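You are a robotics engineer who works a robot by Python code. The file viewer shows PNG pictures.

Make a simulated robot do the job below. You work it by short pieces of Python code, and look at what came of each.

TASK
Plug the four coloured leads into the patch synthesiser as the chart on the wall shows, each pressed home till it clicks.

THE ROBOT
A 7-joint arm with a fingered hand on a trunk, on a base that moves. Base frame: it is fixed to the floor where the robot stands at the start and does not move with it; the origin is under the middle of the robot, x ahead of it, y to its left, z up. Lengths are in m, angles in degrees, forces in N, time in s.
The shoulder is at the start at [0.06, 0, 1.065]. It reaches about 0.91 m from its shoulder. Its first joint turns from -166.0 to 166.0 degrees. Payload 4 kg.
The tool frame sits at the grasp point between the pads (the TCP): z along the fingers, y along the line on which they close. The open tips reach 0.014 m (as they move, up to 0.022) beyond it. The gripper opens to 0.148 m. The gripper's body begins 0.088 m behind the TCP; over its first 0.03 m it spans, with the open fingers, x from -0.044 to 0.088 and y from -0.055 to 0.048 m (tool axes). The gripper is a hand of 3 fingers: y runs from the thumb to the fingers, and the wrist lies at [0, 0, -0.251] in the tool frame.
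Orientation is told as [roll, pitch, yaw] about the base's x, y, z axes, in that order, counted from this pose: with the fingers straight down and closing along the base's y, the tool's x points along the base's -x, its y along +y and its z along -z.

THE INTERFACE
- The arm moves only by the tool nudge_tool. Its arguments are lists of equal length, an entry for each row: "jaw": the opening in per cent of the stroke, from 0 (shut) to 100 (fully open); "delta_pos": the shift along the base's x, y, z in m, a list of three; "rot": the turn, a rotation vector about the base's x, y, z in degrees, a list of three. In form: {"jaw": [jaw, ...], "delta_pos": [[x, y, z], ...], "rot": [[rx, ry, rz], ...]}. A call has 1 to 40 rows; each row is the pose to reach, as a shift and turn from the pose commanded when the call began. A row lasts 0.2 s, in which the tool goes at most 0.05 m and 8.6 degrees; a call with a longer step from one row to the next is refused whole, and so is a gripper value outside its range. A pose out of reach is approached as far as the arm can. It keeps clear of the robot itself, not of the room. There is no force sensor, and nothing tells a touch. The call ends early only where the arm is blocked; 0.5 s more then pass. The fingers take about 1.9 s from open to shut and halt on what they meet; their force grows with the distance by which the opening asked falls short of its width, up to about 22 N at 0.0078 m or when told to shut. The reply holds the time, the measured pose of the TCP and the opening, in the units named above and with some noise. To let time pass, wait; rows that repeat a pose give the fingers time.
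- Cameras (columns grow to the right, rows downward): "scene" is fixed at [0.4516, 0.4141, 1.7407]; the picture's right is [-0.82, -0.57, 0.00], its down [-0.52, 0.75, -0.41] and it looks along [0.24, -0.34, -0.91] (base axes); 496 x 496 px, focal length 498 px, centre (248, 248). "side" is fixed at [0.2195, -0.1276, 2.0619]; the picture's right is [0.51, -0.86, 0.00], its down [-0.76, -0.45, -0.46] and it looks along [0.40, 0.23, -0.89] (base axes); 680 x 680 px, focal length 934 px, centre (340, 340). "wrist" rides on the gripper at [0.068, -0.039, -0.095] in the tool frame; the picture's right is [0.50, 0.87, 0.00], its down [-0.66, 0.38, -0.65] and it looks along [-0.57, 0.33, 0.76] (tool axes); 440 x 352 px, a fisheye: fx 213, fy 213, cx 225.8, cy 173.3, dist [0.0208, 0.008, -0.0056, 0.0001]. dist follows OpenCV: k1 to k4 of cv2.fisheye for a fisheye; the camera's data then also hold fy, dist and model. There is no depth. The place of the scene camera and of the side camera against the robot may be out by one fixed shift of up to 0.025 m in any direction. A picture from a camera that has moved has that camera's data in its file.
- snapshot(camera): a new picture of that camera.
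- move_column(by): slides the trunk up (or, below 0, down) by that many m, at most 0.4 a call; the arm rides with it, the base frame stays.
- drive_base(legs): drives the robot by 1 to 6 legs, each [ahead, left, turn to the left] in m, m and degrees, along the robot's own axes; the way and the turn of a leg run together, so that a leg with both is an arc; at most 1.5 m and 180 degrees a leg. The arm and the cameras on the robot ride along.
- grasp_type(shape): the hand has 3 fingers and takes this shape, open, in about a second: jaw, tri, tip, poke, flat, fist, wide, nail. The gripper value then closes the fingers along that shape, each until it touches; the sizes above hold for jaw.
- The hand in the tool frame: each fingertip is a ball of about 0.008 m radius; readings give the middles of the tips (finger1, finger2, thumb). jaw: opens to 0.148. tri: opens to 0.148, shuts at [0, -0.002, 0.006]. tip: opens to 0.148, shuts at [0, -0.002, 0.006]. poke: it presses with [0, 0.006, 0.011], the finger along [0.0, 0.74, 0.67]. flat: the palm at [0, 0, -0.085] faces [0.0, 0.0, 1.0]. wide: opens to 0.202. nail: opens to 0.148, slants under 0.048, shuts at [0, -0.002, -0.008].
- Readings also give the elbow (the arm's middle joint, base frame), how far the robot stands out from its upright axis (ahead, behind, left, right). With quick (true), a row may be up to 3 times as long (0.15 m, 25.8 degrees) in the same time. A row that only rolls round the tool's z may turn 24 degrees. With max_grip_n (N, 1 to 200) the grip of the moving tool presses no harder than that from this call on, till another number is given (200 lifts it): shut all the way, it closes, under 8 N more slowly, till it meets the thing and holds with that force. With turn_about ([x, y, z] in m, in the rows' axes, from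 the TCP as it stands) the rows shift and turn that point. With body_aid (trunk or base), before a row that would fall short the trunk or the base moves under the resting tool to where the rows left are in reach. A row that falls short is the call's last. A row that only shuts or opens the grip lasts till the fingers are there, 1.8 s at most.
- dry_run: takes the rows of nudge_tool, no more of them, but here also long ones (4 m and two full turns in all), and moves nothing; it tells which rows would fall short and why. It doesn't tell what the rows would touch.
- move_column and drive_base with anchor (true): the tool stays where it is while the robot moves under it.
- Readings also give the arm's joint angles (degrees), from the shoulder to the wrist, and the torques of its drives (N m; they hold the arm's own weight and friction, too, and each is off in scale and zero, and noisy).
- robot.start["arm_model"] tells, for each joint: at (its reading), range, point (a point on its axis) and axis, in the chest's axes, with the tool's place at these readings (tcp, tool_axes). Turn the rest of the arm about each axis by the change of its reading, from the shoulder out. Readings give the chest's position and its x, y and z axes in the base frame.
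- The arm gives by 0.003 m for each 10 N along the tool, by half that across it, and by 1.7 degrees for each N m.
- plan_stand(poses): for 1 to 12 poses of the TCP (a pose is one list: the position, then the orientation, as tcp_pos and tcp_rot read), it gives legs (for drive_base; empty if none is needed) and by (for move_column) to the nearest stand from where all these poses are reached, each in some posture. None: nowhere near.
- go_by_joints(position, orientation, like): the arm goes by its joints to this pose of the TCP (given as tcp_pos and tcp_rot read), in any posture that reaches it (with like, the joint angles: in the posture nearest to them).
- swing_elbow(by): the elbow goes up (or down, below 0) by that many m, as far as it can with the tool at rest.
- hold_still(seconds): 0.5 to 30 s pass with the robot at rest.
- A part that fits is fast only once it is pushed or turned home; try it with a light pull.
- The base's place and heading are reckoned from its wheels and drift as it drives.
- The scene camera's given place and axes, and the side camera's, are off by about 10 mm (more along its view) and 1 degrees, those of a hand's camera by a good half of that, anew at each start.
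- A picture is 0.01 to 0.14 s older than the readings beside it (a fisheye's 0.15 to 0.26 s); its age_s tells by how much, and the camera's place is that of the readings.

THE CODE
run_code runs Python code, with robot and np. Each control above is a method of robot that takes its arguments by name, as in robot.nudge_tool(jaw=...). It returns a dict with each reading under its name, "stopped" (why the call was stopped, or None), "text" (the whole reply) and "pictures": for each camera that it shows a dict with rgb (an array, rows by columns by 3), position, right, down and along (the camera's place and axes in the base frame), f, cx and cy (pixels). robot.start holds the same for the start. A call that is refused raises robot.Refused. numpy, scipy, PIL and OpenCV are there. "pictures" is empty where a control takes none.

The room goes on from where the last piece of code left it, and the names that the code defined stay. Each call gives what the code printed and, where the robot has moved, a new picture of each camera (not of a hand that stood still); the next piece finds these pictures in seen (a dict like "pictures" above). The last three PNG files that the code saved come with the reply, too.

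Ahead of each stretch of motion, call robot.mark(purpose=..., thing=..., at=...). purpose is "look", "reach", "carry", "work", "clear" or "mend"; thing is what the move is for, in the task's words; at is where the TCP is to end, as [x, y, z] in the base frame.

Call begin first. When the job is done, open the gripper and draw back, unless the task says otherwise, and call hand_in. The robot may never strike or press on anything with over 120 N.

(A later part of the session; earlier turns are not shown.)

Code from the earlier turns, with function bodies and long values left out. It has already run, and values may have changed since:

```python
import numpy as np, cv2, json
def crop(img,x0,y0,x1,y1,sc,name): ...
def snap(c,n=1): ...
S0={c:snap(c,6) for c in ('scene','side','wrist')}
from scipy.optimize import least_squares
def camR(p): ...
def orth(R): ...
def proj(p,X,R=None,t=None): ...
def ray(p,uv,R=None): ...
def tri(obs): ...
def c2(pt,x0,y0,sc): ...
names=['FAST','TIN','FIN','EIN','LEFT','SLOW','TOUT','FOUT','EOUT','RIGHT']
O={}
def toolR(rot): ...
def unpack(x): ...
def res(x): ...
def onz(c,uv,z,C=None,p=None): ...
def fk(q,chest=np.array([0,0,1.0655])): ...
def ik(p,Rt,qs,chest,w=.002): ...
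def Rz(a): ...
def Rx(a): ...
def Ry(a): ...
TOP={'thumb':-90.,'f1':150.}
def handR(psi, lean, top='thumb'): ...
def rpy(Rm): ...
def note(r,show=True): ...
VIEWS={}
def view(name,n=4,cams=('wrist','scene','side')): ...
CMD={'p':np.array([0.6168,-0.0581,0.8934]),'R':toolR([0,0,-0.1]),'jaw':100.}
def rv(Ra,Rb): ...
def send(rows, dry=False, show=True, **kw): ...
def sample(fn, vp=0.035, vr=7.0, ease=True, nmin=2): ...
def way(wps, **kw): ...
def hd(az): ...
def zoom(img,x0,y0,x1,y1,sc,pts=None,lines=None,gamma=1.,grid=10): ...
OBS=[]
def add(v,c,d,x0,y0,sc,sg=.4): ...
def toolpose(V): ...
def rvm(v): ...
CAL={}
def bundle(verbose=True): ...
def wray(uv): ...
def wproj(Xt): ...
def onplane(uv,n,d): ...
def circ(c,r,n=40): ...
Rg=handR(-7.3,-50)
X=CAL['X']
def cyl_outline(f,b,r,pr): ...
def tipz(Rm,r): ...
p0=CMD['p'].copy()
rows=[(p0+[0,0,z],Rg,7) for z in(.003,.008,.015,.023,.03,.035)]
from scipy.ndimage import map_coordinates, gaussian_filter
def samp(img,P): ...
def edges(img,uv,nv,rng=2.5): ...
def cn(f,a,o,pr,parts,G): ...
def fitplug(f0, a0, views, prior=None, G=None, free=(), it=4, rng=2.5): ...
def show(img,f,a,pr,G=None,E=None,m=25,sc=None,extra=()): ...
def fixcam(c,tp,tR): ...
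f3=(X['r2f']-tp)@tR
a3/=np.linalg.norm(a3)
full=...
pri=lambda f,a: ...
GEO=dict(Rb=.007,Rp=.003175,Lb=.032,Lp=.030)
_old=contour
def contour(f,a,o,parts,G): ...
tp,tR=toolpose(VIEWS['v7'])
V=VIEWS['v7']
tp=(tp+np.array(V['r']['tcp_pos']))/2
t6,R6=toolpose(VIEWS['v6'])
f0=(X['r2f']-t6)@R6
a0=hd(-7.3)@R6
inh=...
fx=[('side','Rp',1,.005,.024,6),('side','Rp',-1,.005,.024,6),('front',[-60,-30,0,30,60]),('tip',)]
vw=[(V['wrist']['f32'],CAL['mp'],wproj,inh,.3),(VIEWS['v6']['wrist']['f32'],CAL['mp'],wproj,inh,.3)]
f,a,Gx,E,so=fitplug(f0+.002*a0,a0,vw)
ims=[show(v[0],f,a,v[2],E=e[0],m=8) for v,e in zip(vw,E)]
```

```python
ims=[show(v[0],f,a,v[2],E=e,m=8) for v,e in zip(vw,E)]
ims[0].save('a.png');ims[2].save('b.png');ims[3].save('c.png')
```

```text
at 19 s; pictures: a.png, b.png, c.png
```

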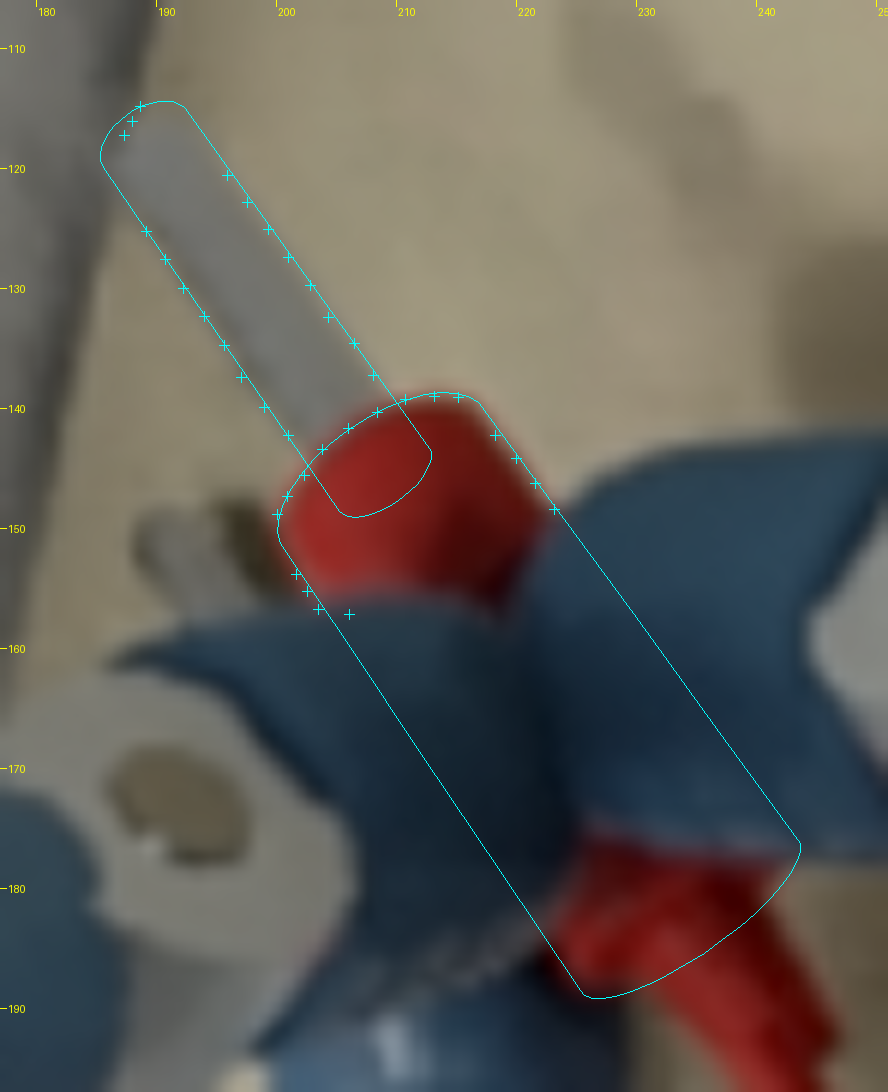

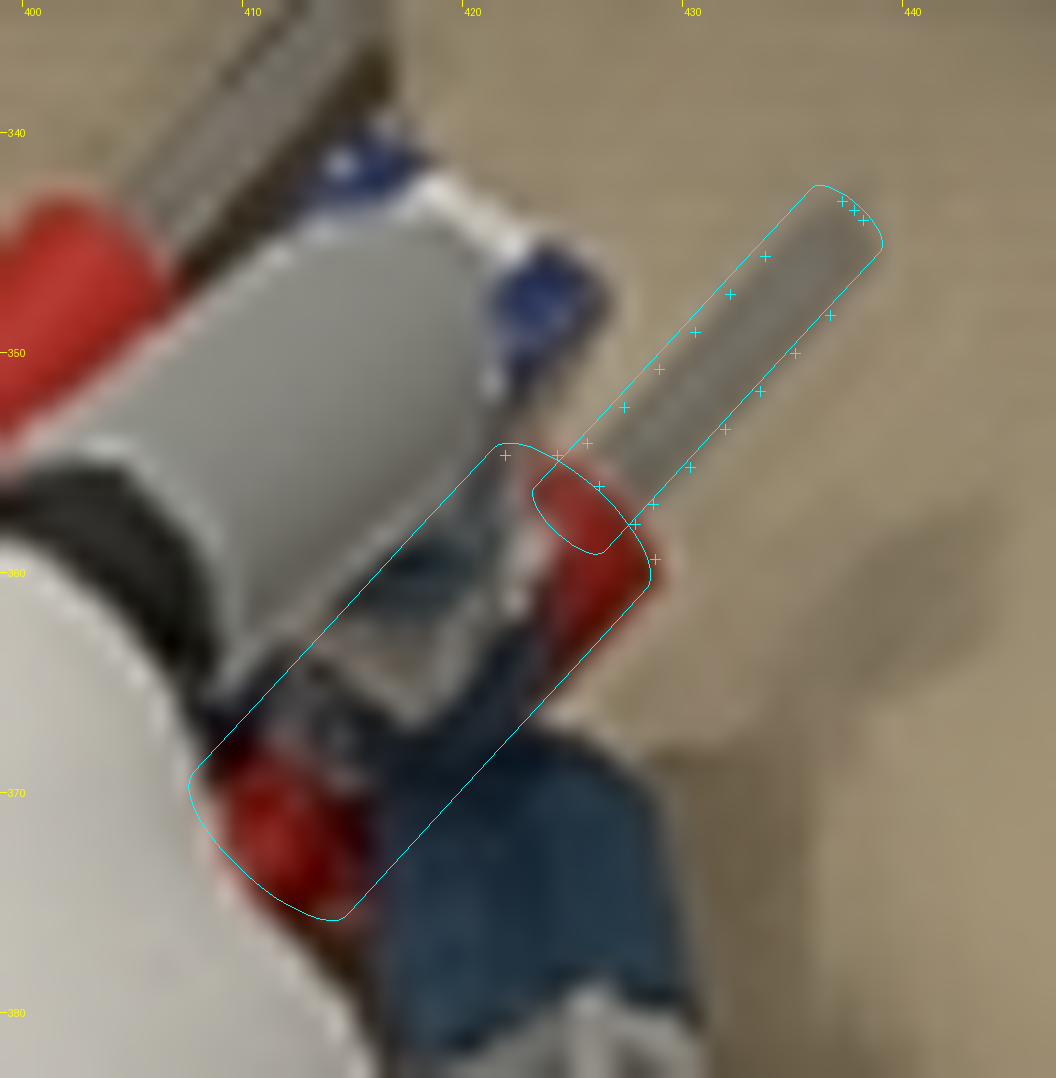

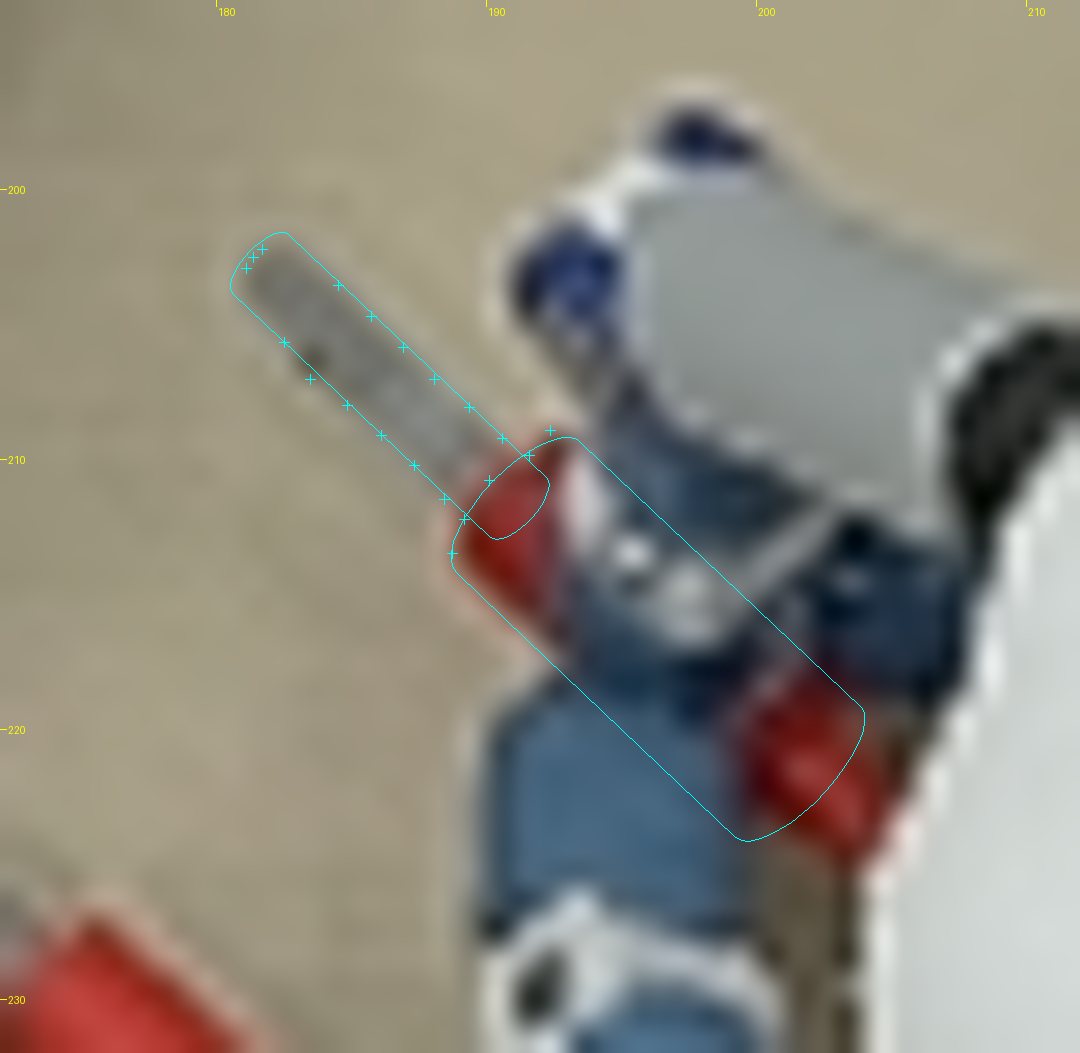

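```python
HF=f.copy(); HA=a.copy(); HA[0]=.03; HA/=np.linalg.norm(HA)
def plugR(psi,a,top='thumb'):
    # hand turned so that the held axis a points straight down and the wrist leans toward psi
    th=np.degrees(np.arccos(a[2])); R0=handR(psi,th,top); w=R0@a
    ax=np.cross(w,[0,0,-1]); return rvm(ax/max(np.linalg.norm(ax),1e-9)*np.arcsin(np.linalg.norm(ax)))@R0
Ri=plugR(-92,HA); TIP=HF+.03*HA
print(Ri@HA,Ri@TIP,np.linalg.norm(rv(Ri,Rg)))
def mixR(Ra,Rb,w): return rvm(np.radians(rv(Rb,Ra))*w)@Ra
p0=CMD['p'].copy()
rows=way([(np.array([.785,.10,.865]),mixR(Rg,Ri,.2),7),(np.array([.745,.20,.905]),mixR(Rg,Ri,.65),7),(np.array([.72,.31,.915]),Ri,7)],vp=.03,vr=7)
print(len(rows)); d=send(rows,dry=True)
if 'every row is in reach' in d['text']:
    send(rows); V=view('v8',4); zoom(V['wrist']['f32'],0,0,440,352,3,grid=20).save('a.png'); zoom(V['scene']['f32'],100,190,320,410,5,grid=20).save('b.png')
```

```text
[-0.  0. -1.] [ 0.0009  0.0097 -0.0566] 116.1708705939071
19
every row is in reach
fingertips at the last pose, as now bent (base frame): [[0.709, 0.313, 0.914], [0.731, 0.311, 0.914], [0.719, 0.305, 0.912]]
t 23.0 tcp [0.7187, 0.3088, 0.9138] [40.0, -1.6, -2.1] w 0.0199 stopped None
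 tips [[0.0109, 0.0018, 0.0023], [-0.0108, 0.0, 0.0021], [0.0009, -0.0044, -0.0019]] 
 q [-6.1, 22.3, 20.8, 57.3, 27.2, 82.1, -63.5] tau [-0.48, -13.26, 1.45, -6.56, 0.65, -0.3, 0.12] 
 base [0.2045, 0.0016, -0.4] chest [0.2055, -0.0004, 0.7058]
 err mm [-1.3 -1.2 -1.2] deg [-0.22  0.13 -0.11]
at 23 s; pictures: scene, wrist, side, a.png, b.png
```

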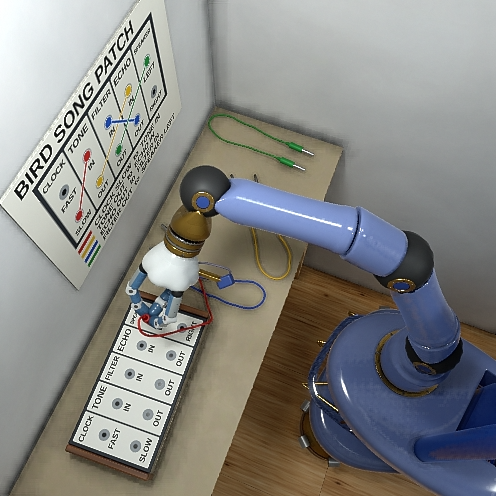

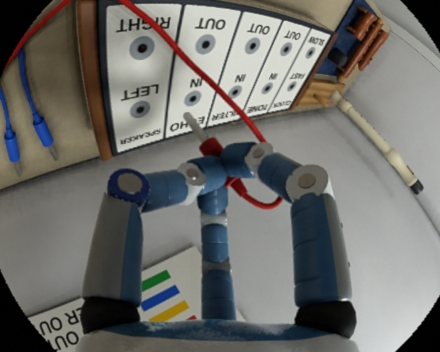

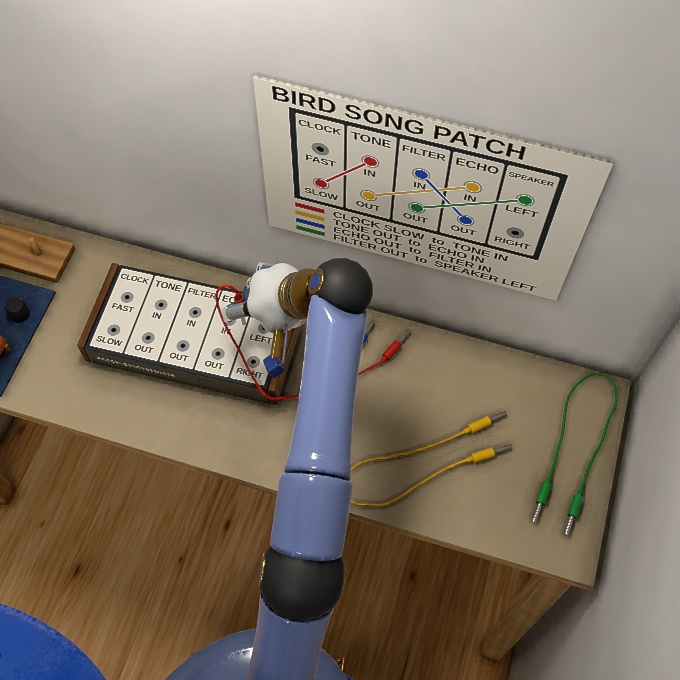

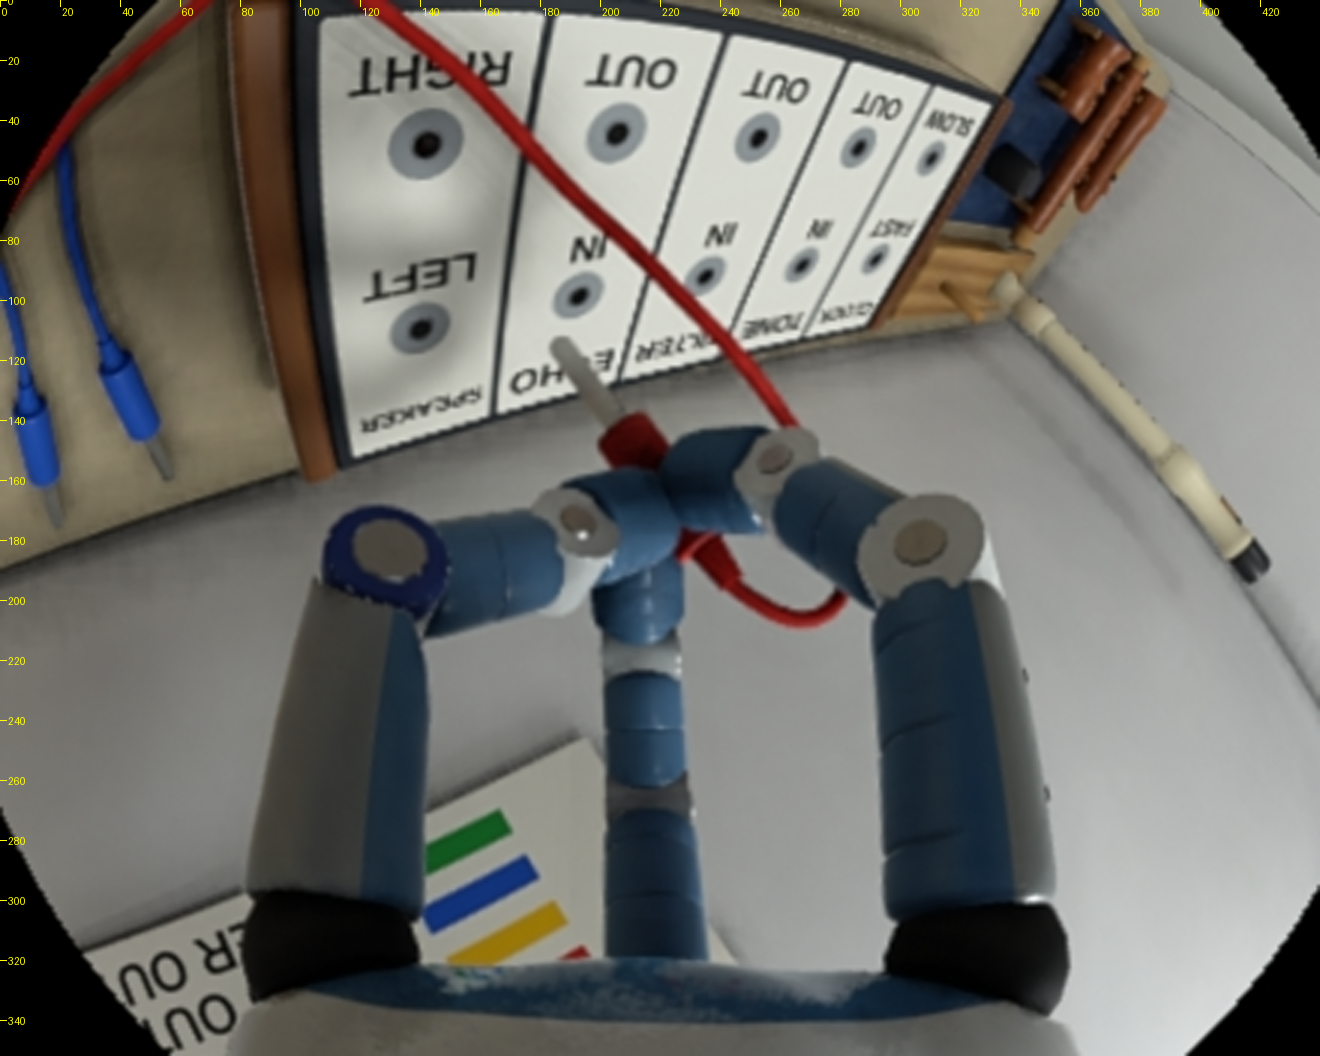

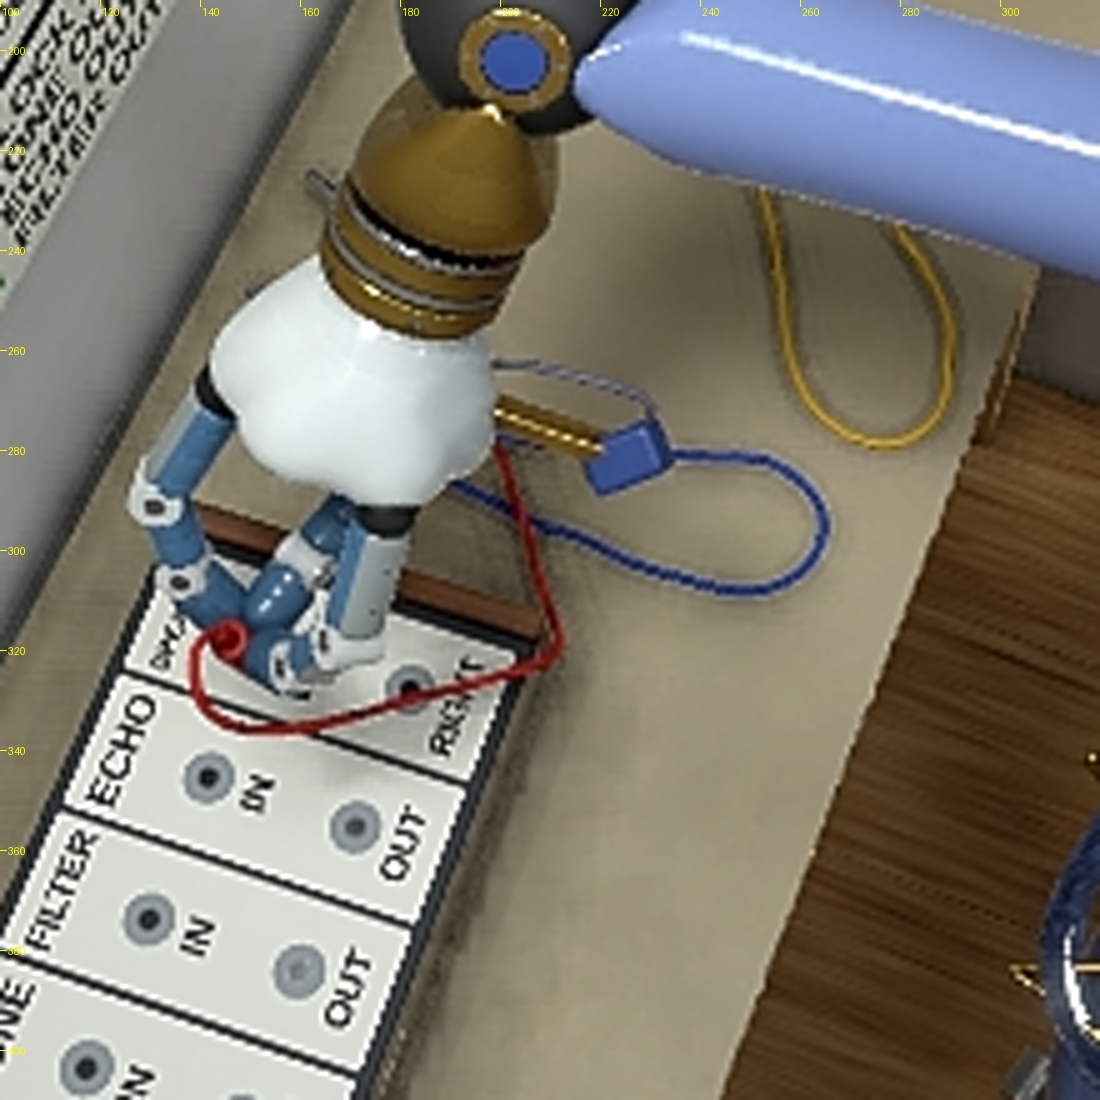

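```python
def wcam(V,T=None):
    tp,tR=T or toolpose(V); return lambda Xw:wproj((np.atleast_2d(Xw)-tp)@tR)
def ringfit(img,pr,c,r,rng=2.5,skip=None):
    t=np.linspace(0,2*np.pi,32,endpoint=False); D=np.c_[np.cos(t),np.sin(t),0*t]; x=np.array([0,0,r])
    for i in range(4):
        P3=c+[x[0],x[1],0]+x[2]*D; uv=pr(P3); tg=pr(P3+1e-4*np.cross([0,0,1],D))-uv; nv=np.c_[tg[:,1],-tg[:,0]]; nv/=np.linalg.norm(nv,axis=1)[:,None]
        ed,st=edges(img,uv,nv,rng if i<2 else 1.2)
        so=least_squares(lambda x:((pr(c+[x[0],x[1],0]+x[2]*D)-ed)*nv).sum(1),x,loss='cauchy',f_scale=.2,x_scale=.001); x=so.x
    return pr(c+[x[0],x[1],0])[0],x[2],np.median(np.abs(so.fun))
V=VIEWS['v8']; pr=wcam(V); img=V['wrist']['f32']
man=dict(RIGHT=(426,144),EOUT=(617,133),FOUT=(758,137),TOUT=(858,147),SLOW=(932,159),LEFT=(420,328),EIN=(578,296),FIN=(705,276),TIN=(801,265),FAST=(875,259))
tp,tR=toolpose(V)
def backz(uv,z,tp,tR):
    o,d=wray(uv); o=tp+tR@o; d=tR@d; return o+d*(z-o[2])/d[2]
for k,uv in man.items():
    uv=np.array(uv)/3; c=backz(uv,CAL['zs'],tp,tR)
    a_=ringfit(img,pr,c,.0095); b_=ringfit(img,pr,c,.0036,1.5)
    print(k,'pred',pr(X[k])[0].round(1),'ring',a_[0].round(2),round(a_[1],4),round(a_[2],2),'hole',b_[0].round(2),round(b_[1],4))
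    OBS.append(('v8','wrist',k,a_[0],.25))
# fixed cameras: exact ring centres
for c in('side','scene'):
    prc=lambda Xw:proj(S0[c],Xw,*CAL['C'][c])
    for k in names:
        a_=ringfit(S0[c]['f32'],prc,X[k],.0095,1.5)
        OBS[:]=[o for o in OBS if not(o[1]==c and o[2]==k)]+[('v0',c,k,a_[0],.15)]
        print(c,k,(a_[0]-O[k][c]).round(2),round(a_[1],4),end='; ')
print(); bundle(); X=CAL['X']
for k in names: print(k,X[k])
zoom(img,120,25,230,130,10).save('a.png')
```

```text
RIGHT pred [143.8  46.8] ring [142.18  48.28] 0.0095 0.04 hole [142.45  48.49] 0.0035
EOUT pred [207.1  43.3] ring [205.69  44.54] 0.0095 0.03 hole [205.85  44.73] 0.0034
FOUT pred [253.7  44.9] ring [252.68  46.  ] 0.0095 0.03 hole [252.93  46.16] 0.0034
TOUT pred [286.9  48.2] ring [286.23  49.32] 0.0095 0.05 hole [286.3   49.45] 0.0036
SLOW pred [310.8  51.9] ring [310.47  52.89] 0.0093 0.05 hole [310.64  53.01] 0.0037
LEFT pred [141.3 108.3] ring [140.19 109.65] 0.0095 0.03 hole [140.25 109.94] 0.0034
EIN pred [194.2  97.4] ring [192.89  98.65] 0.0094 0.09 hole [193.08  98.91] 0.0034
FIN pred [236.   90.9] ring [234.98  92.27] 0.0094 0.07 hole [235.24  92.27] 0.0034
TIN pred [268.   87.4] ring [267.4   88.44] 0.0093 0.06 hole [267.44  88.67] 0.0037
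FAST pred [292.4  85.2] ring [291.93  86.35] 0.0091 0.11 hole [292.1  86.6] 0.0042
side FAST [0.23 0.19] 0.0095; side TIN [0.1 0.3] 0.0094; side FIN [0.11 0.31] 0.0095; side EIN [0.15 0.29] 0.0095; side LEFT [0.11 0.22] 0.0095; side SLOW [0.18 0.15] 0.0094; side TOUT [0.07 0.13] 0.0094; side FOUT [0.05 0.22] 0.0095; side EOUT [0.11 0.23] 0.0094; side RIGHT [0.06 0.29] 0.0095; scene FAST [ 0.1  -0.06] 0.0095; scene TIN [ 0.19 -0.01] 0.0095; scene FIN [0.02 0.09] 0.0094; scene EIN [0.16 0.13] 0.0095; scene LEFT [0.1  0.14] 0.0094; scene SLOW [0.26 0.13] 0.0094; scene TOUT [0.08 0.09] 0.0094; scene FOUT [0.1  0.04] 0.0095; scene EOUT [0.15 0.15] 0.0095; scene RIGHT [0.16 0.16] 0.0095; 
  big v1 wrist r2b [-0.8  0.6]
  tip v0 scene [-0.9 -0.7]
  tip v0 scene [1.3 0.2]
  tip v0 side [-2.7 -0.9]
  tip v0 wrist [-4.   4.8]
  tip v0 wrist [-0.  -0.3]
  tip v0 wrist [1.7 5.2]
  tip v1 scene [-0.4 -1.3]
  tip v1 scene [1.2 0.1]
  tip v1 side [-1.1  0. ]
  tip v3 wrist [-2.4  2.8]
  tip v3 wrist [-0.5 -1.9]
  tip v3 wrist [2.3 4.1]
cost 64.90671695517092 409
mount [ 8.2377 -1.0553 -2.244 ] +- [0.7819 0.4925 1.2439] [-0.0359  0.5977  0.1868] +- [0.1116 0.0991 0.0913]
zs zp Lb Lp [0.8156 0.7666 0.0331 0.028 ] [0.0012 0.0014 0.0003 0.0004]
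v0 drift [ 0.005   0.0007  0.0001  0.0004 -0.0004 -0.0015]
FAST [0.6815 0.5055 0.8156]
TIN [0.6969 0.4538 0.8156]
FIN [0.7123 0.4022 0.8156]
EIN [0.7275 0.3505 0.8156]
LEFT [0.7429 0.2989 0.8155]
SLOW [0.6261 0.489  0.8156]
TOUT [0.6415 0.4374 0.8156]
FOUT [0.6569 0.3857 0.8156]
EOUT [0.6723 0.3341 0.8156]
RIGHT [0.6876 0.2824 0.8156]
at 23 s; pictures: a.png
```

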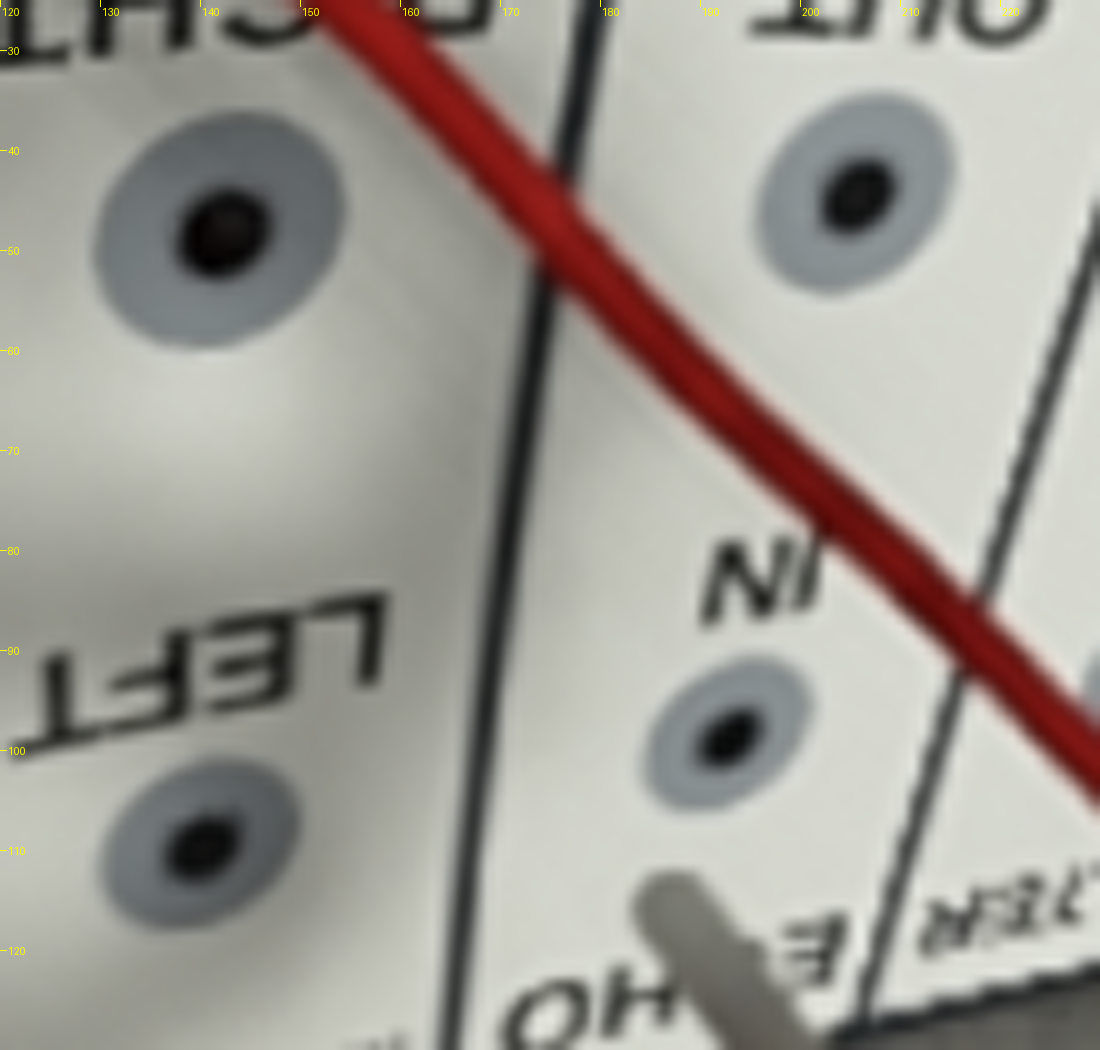

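```python
def inhand(V,f0,a0,prior=None,parts=None,fixed=(),T=None):
    tp,tR=T or toolpose(V)
    vw=[(V['wrist']['f32'],CAL['mp'],wproj,parts or inh,.25)]
    for c,pt in fixed: vw.append((V[c]['f32'],*fixcam(c,tp,tR),pt,.5))
    f,a,Gx,E,so=fitplug(f0,a0,vw,prior,rng=3.)
    print('f',f,'a',a,'tip',f+.03*a,'cost',round(so.cost,1))
    return f,a,vw,E
def softp(f0,a0,sf=.001,sa=.03): return lambda f,a:np.r_[(f-f0)/sf,(a-a0)/sa]
inh=[('side','Rb',1,-.007,-.002,4),('side','Rb',-1,-.004,-.0015,3),('side','Rp',1,.006,.024,8),('side','Rp',-1,.006,.024,8),('front',[-60,-45,-30,30,45,60]),('tip',)]
f8,a8,vw,E=inhand(VIEWS['v8'],HF,HA,softp(HF,HA,.002,.05))
show(vw[0][0],f8,a8,wproj,E=E[0],m=8).save('a.png')
TIP=f8+.03*a8
tgt=X['TIN']+[0,0,.015]-Ri@TIP+[.001,.001,.001]
rows=way([(np.array([.705,.39,.908]),Ri,7),(tgt,Ri,7)],vp=.025)
print(tgt,len(rows)); send(rows); V=view('v9',6)
zoom(V['wrist']['f32'],130,50,300,220,7).save('b.png'); zoom(V['scene']['f32'],80,230,260,440,5,grid=20).save('c.png')
```

```text
f [-0.001  -0.0094  0.0305] a [-0.0276 -0.5779  0.8156] tip [-0.0018 -0.0268  0.0549] cost 15.8
[0.6937 0.4399 0.8907] 8
t 25.1 tcp [0.6913, 0.441, 0.8889] [40.5, -1.6, -1.9] w 0.013 stopped None
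 tips [[0.0086, 0.0035, 0.0022], [-0.0078, 0.0035, 0.0033], [0.0004, -0.0092, 0.0029]] 
 q [-22.4, 28.6, 21.6, 52.6, 19.3, 72.4, -51.0] tau [0.62, -15.54, 1.65, -6.14, 0.59, -0.54, 0.02] 
 base [0.2045, 0.0016, -0.4] chest [0.2055, -0.0003, 0.7058]
 err mm [-2.4  1.1 -1.8] deg [0.28 0.11 0.11]
at 25 s; pictures: scene, wrist, side, a.png, b.png, c.png
```

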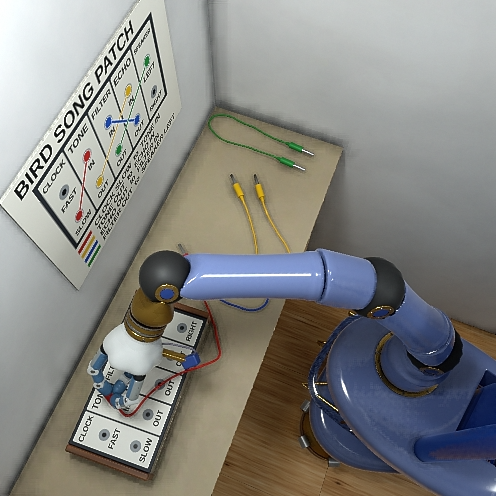

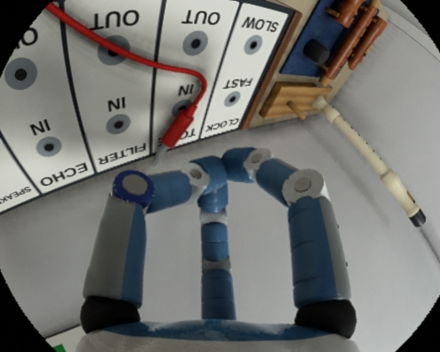

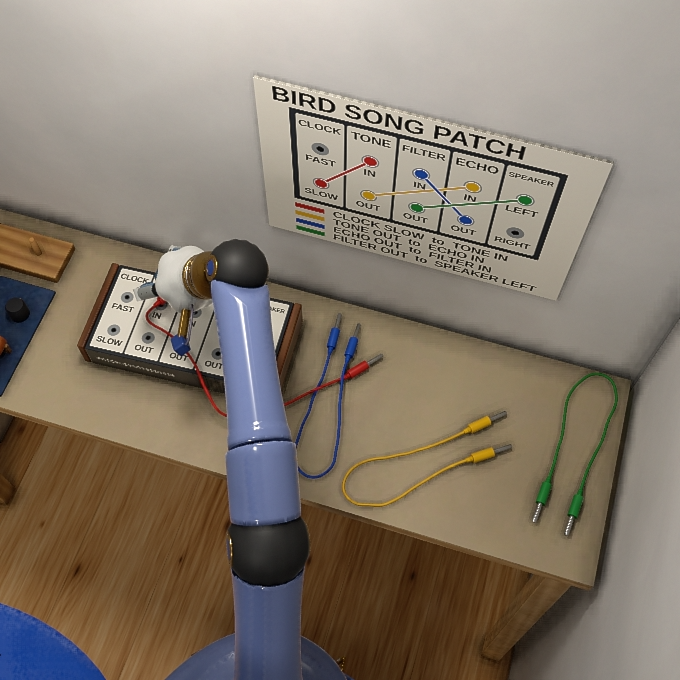

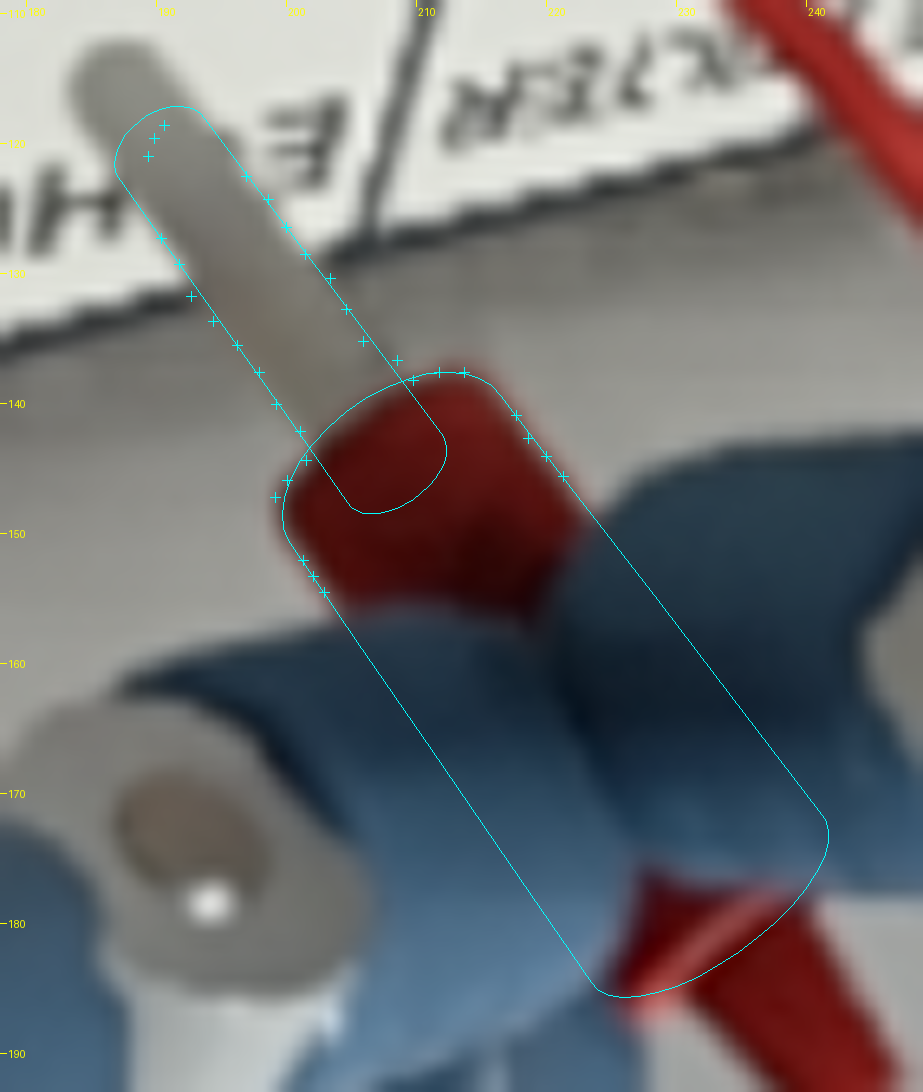

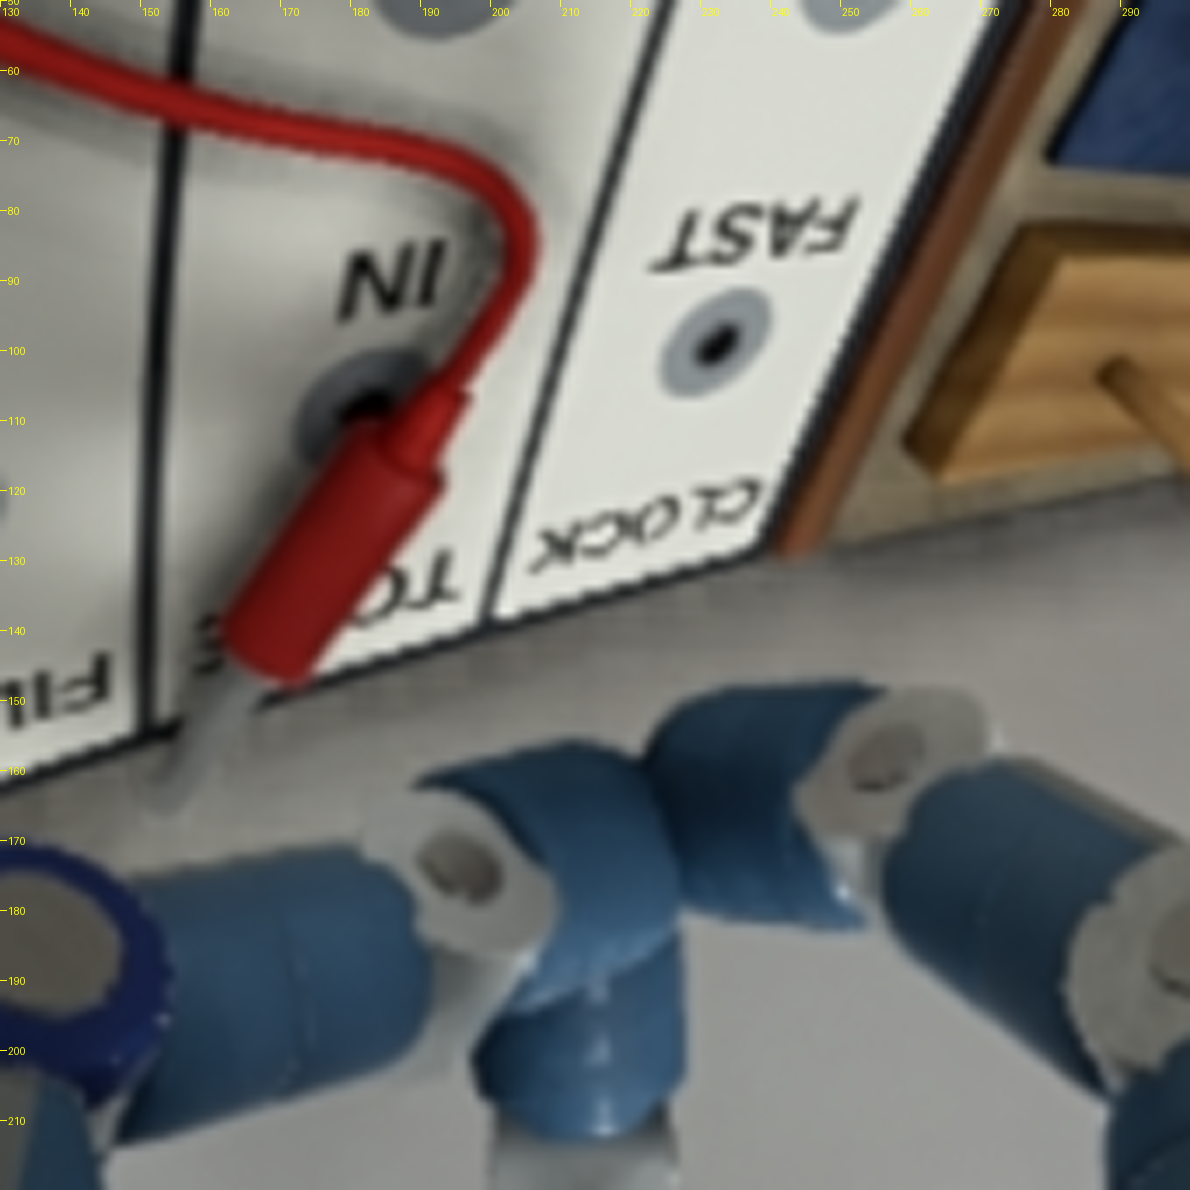

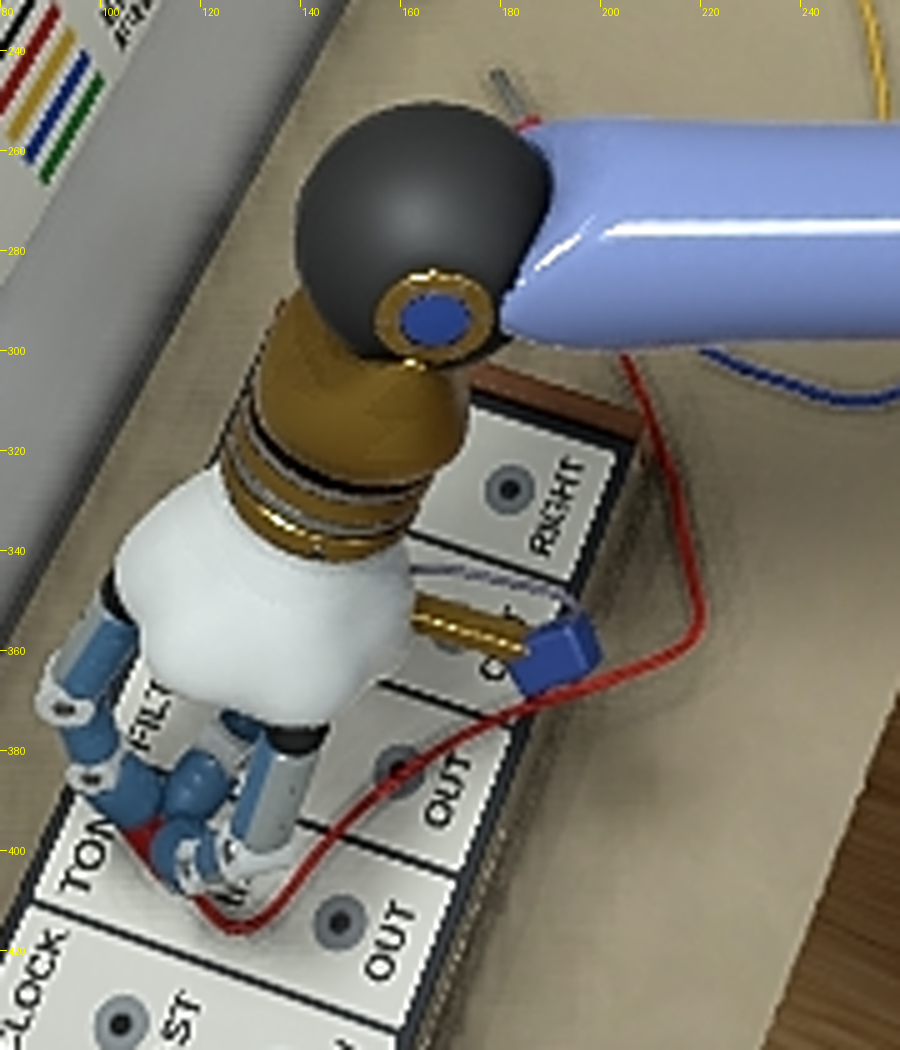

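```python
def addsock(vn,keys,sg=.2,verbose=True):
    V=VIEWS[vn]; pr=wcam(V); img=V['wrist']['f32']
    for k in keys:
        a_=ringfit(img,pr,CAL['X'][k],.0095,3.)
        ok=abs(a_[1]-.0095)<.0004 and a_[2]<.2
        if verbose: print(k,(a_[0]-pr(CAL['X'][k])[0]).round(2),round(a_[1],4),round(a_[2],2),ok)
        if ok: OBS.append((vn,'wrist',k,a_[0],sg))
V=view('v9b',6)
print(np.abs(V['wrist']['f32']-VIEWS['v9']['wrist']['f32'])[100:170,140:200].mean())
addsock('v9',['FAST','SLOW','TOUT','FIN','EIN','EOUT','FOUT'])
bundle(); X=CAL['X']
def lying(V,uf,ub,z,parts=None,T=None,sg=.3):
    tp,tR=T or toolpose(V); F=backz(uf,z,tp,tR); B=backz(ub,z,tp,tR); a=(F-B)/np.linalg.norm(F-B)
    pri=lambda f,a:[((tp+tR@f)[2]-z)/.0001,(tR@a)[2]/.002]
    f,a,Gx,E,so=fitplug((F-tp)@tR,a@tR,[(V['wrist']['f32'],CAL['mp'],wproj,parts or full,sg)],pri)
    im=show(V['wrist']['f32'],f,a,wproj,E=E[0],m=12); A=tR@a
    F=tp+tR@f; az=np.degrees(np.arctan2(A[1],A[0])); print('front',F,'az',round(az,1),'cost',round(so.cost,1))
    return F,az,im
F,az,im=lying(V,c2((265,655),130,50,7),c2((402,452),130,50,7),CAL['zs']+.007,T=CAL['T']['v9']); im.save('a.png')
UW=hd(13.3); VW=hd(103.3); ORG=np.array([.970,-.202,0])
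def uvw(p): return np.array([(p-ORG)@UW,(p-ORG)@VW,p[2]])
print('wall check',[uvw(onz('side',uv,.7596,CAL['C'])) for uv in[(631,380),(340,301),(0,210),(595,585)]])
print(uvw(F),uvw(X['TIN']))
zoom(V['side']['f32'],290,300,420,420,8).save('b.png')
```

```text
6.3410716
FAST [ 0.12 -0.66] 0.0094 0.06 True
SLOW [-0.02 -0.24] 0.0093 0.04 True
TOUT [ 0.49 -0.34] 0.0094 0.06 True
FIN [ 1.14 -1.37] 0.0094 0.05 True
EIN [ 1.8  -1.63] 0.0093 0.06 True
EOUT [ 2.69 -1.39] 0.0094 0.04 True
FOUT [ 1.65 -0.68] 0.0094 0.07 True
  big v1 wrist r2b [-0.8  0.6]
  tip v0 scene [-0.7 -1. ]
  tip v0 scene [1.7 0.1]
  tip v0 side [-3.1 -1. ]
  tip v0 wrist [-3.5  5.1]
  tip v0 wrist [-0.2  0.1]
  tip v0 wrist [1.  5.3]
  tip v1 scene [-0.2 -1.6]
  tip v1 scene [ 1.5 -0.2]
  tip v1 side [-1.3 -0.1]
  tip v3 wrist [-2.4  3.1]
  tip v3 wrist [-0.7 -1.5]
  tip v3 wrist [1.9 4.3]
cost 68.81676854826276 429
mount [ 8.2045 -0.6558 -1.6487] +- [0.7362 0.4686 1.1739] [0.0639 0.551  0.183 ] +- [0.0924 0.0891 0.079 ]
zs zp Lb Lp [0.8138 0.7654 0.0332 0.0281] [0.001  0.0012 0.0003 0.0004]
v0 drift [ 0.0043  0.0008  0.0001  0.0006 -0.0006 -0.0014]
front [0.7299 0.4511 0.8207] az -12.4 cost 47.8
wall check [array([ 0.0028, -0.0056,  0.7596]), array([0.0026, 0.456 , 0.7596]), array([-0.0001,  1.0474,  0.7596]), array([-0.3188, -0.008 ,  0.7596])]
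[-0.0834  0.6908  0.8207] [-0.114   0.7028  0.8138]
at 25 s; pictures: a.png, b.png
```

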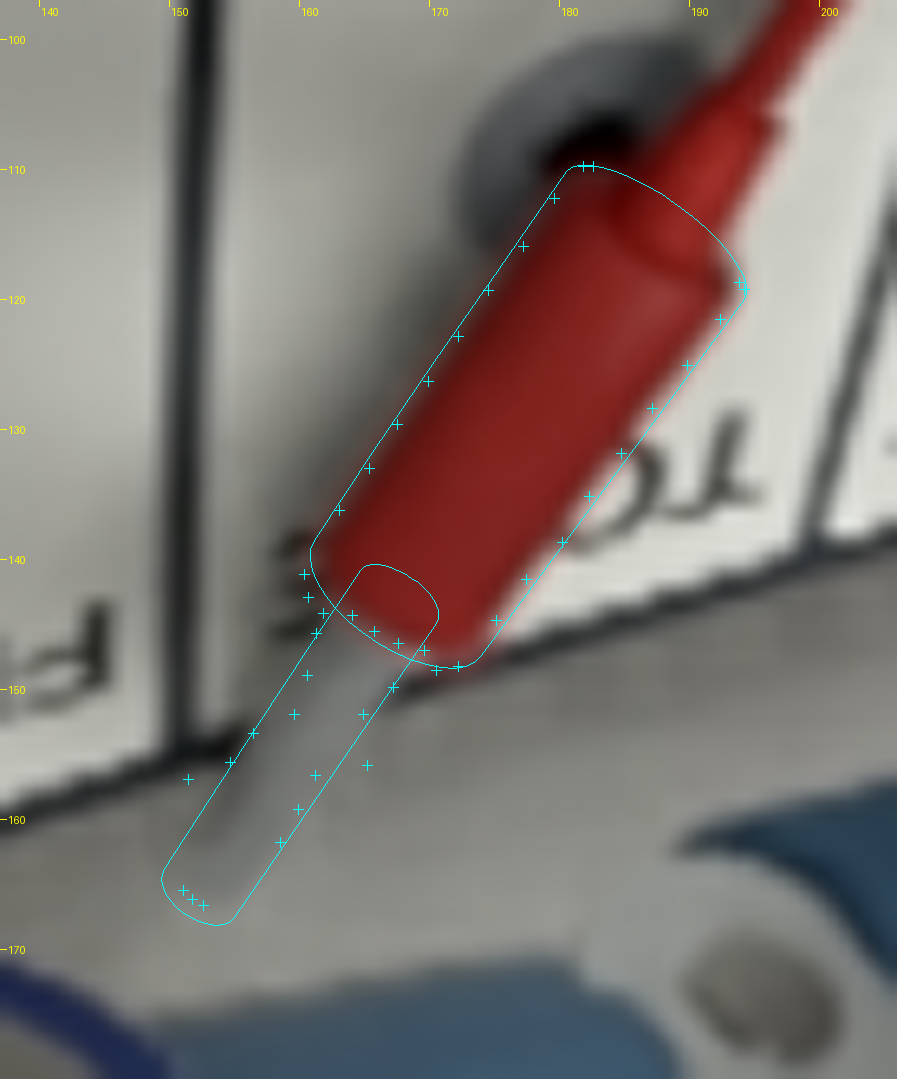

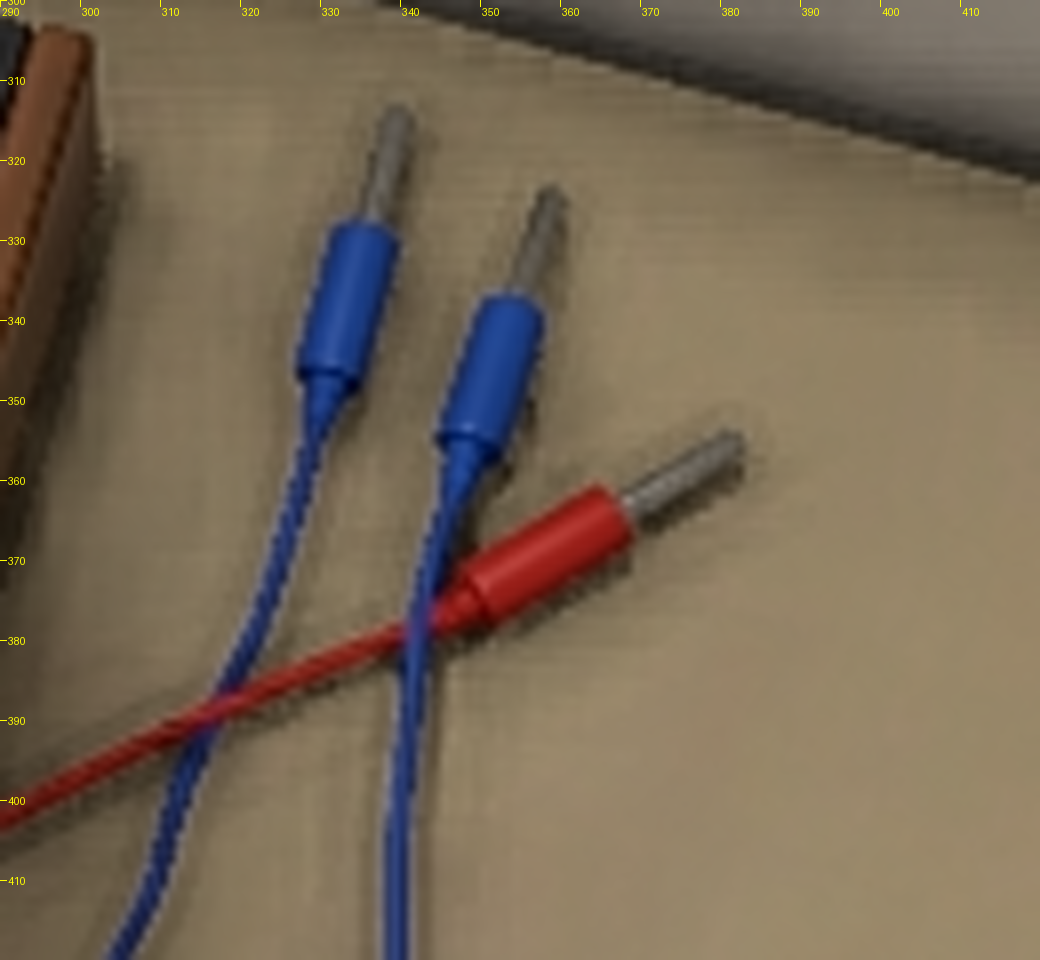

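```python
OFF=np.array([-.0015,0,-.0013])
def pickpose(F,az,zsurf,tilt=50,back=.025,top='thumb'):
    Rm=handR(az,-tilt,top); e=Rz(TOP[top]+90)@np.array([0,1.,0]) if top=='thumb' else np.array([-.866,-.5,0])
    mid=lambda r:Rm@(e*r/2+[0,0,.006])
    G=F-back*hd(az)-mid(.0173); G[2]=zsurf+.009-mid(.0225)[2]
    return G,Rm
G,Rg=pickpose(F,az,CAL['zs']); print(G)
robot.mark(purpose='mend',thing='red lead',at=list(G))
pre=G+[0,0,.016]-OFF
rows=way([(CMD['p']*.5+pre*.5+[-.005,0,.012],mixR(CMD['R'],Rg,.65),20),(pre,Rg,20)],vp=.02)
print(len(rows)); d=send(rows,dry=True)
if 'every row is in reach' in d['text']:
    send(rows,max_grip_n=6); V=view('v10',4); zoom(V['wrist']['f32'],130,70,320,250,7,gamma=.8).save('a.png')
```

```text
[0.7065 0.4562 0.8353]
19
would fall short: row 5, 6, 7, 8, 9, 10, 11, 12, 13, 14, 15, 16, 17, 18, 19 (row 5: the arm is stretched; short by 0.001 m and 3.0 degrees; another posture of the arm reaches the last pose; with body_aid the robot looks for a place from which the rows are in reach)
fingertips at the last pose, as now bent (base frame): [[0.705, 0.448, 0.847], [0.709, 0.463, 0.847], [0.716, 0.454, 0.857]]
at 25 s; pictures: scene, wrist, side
```

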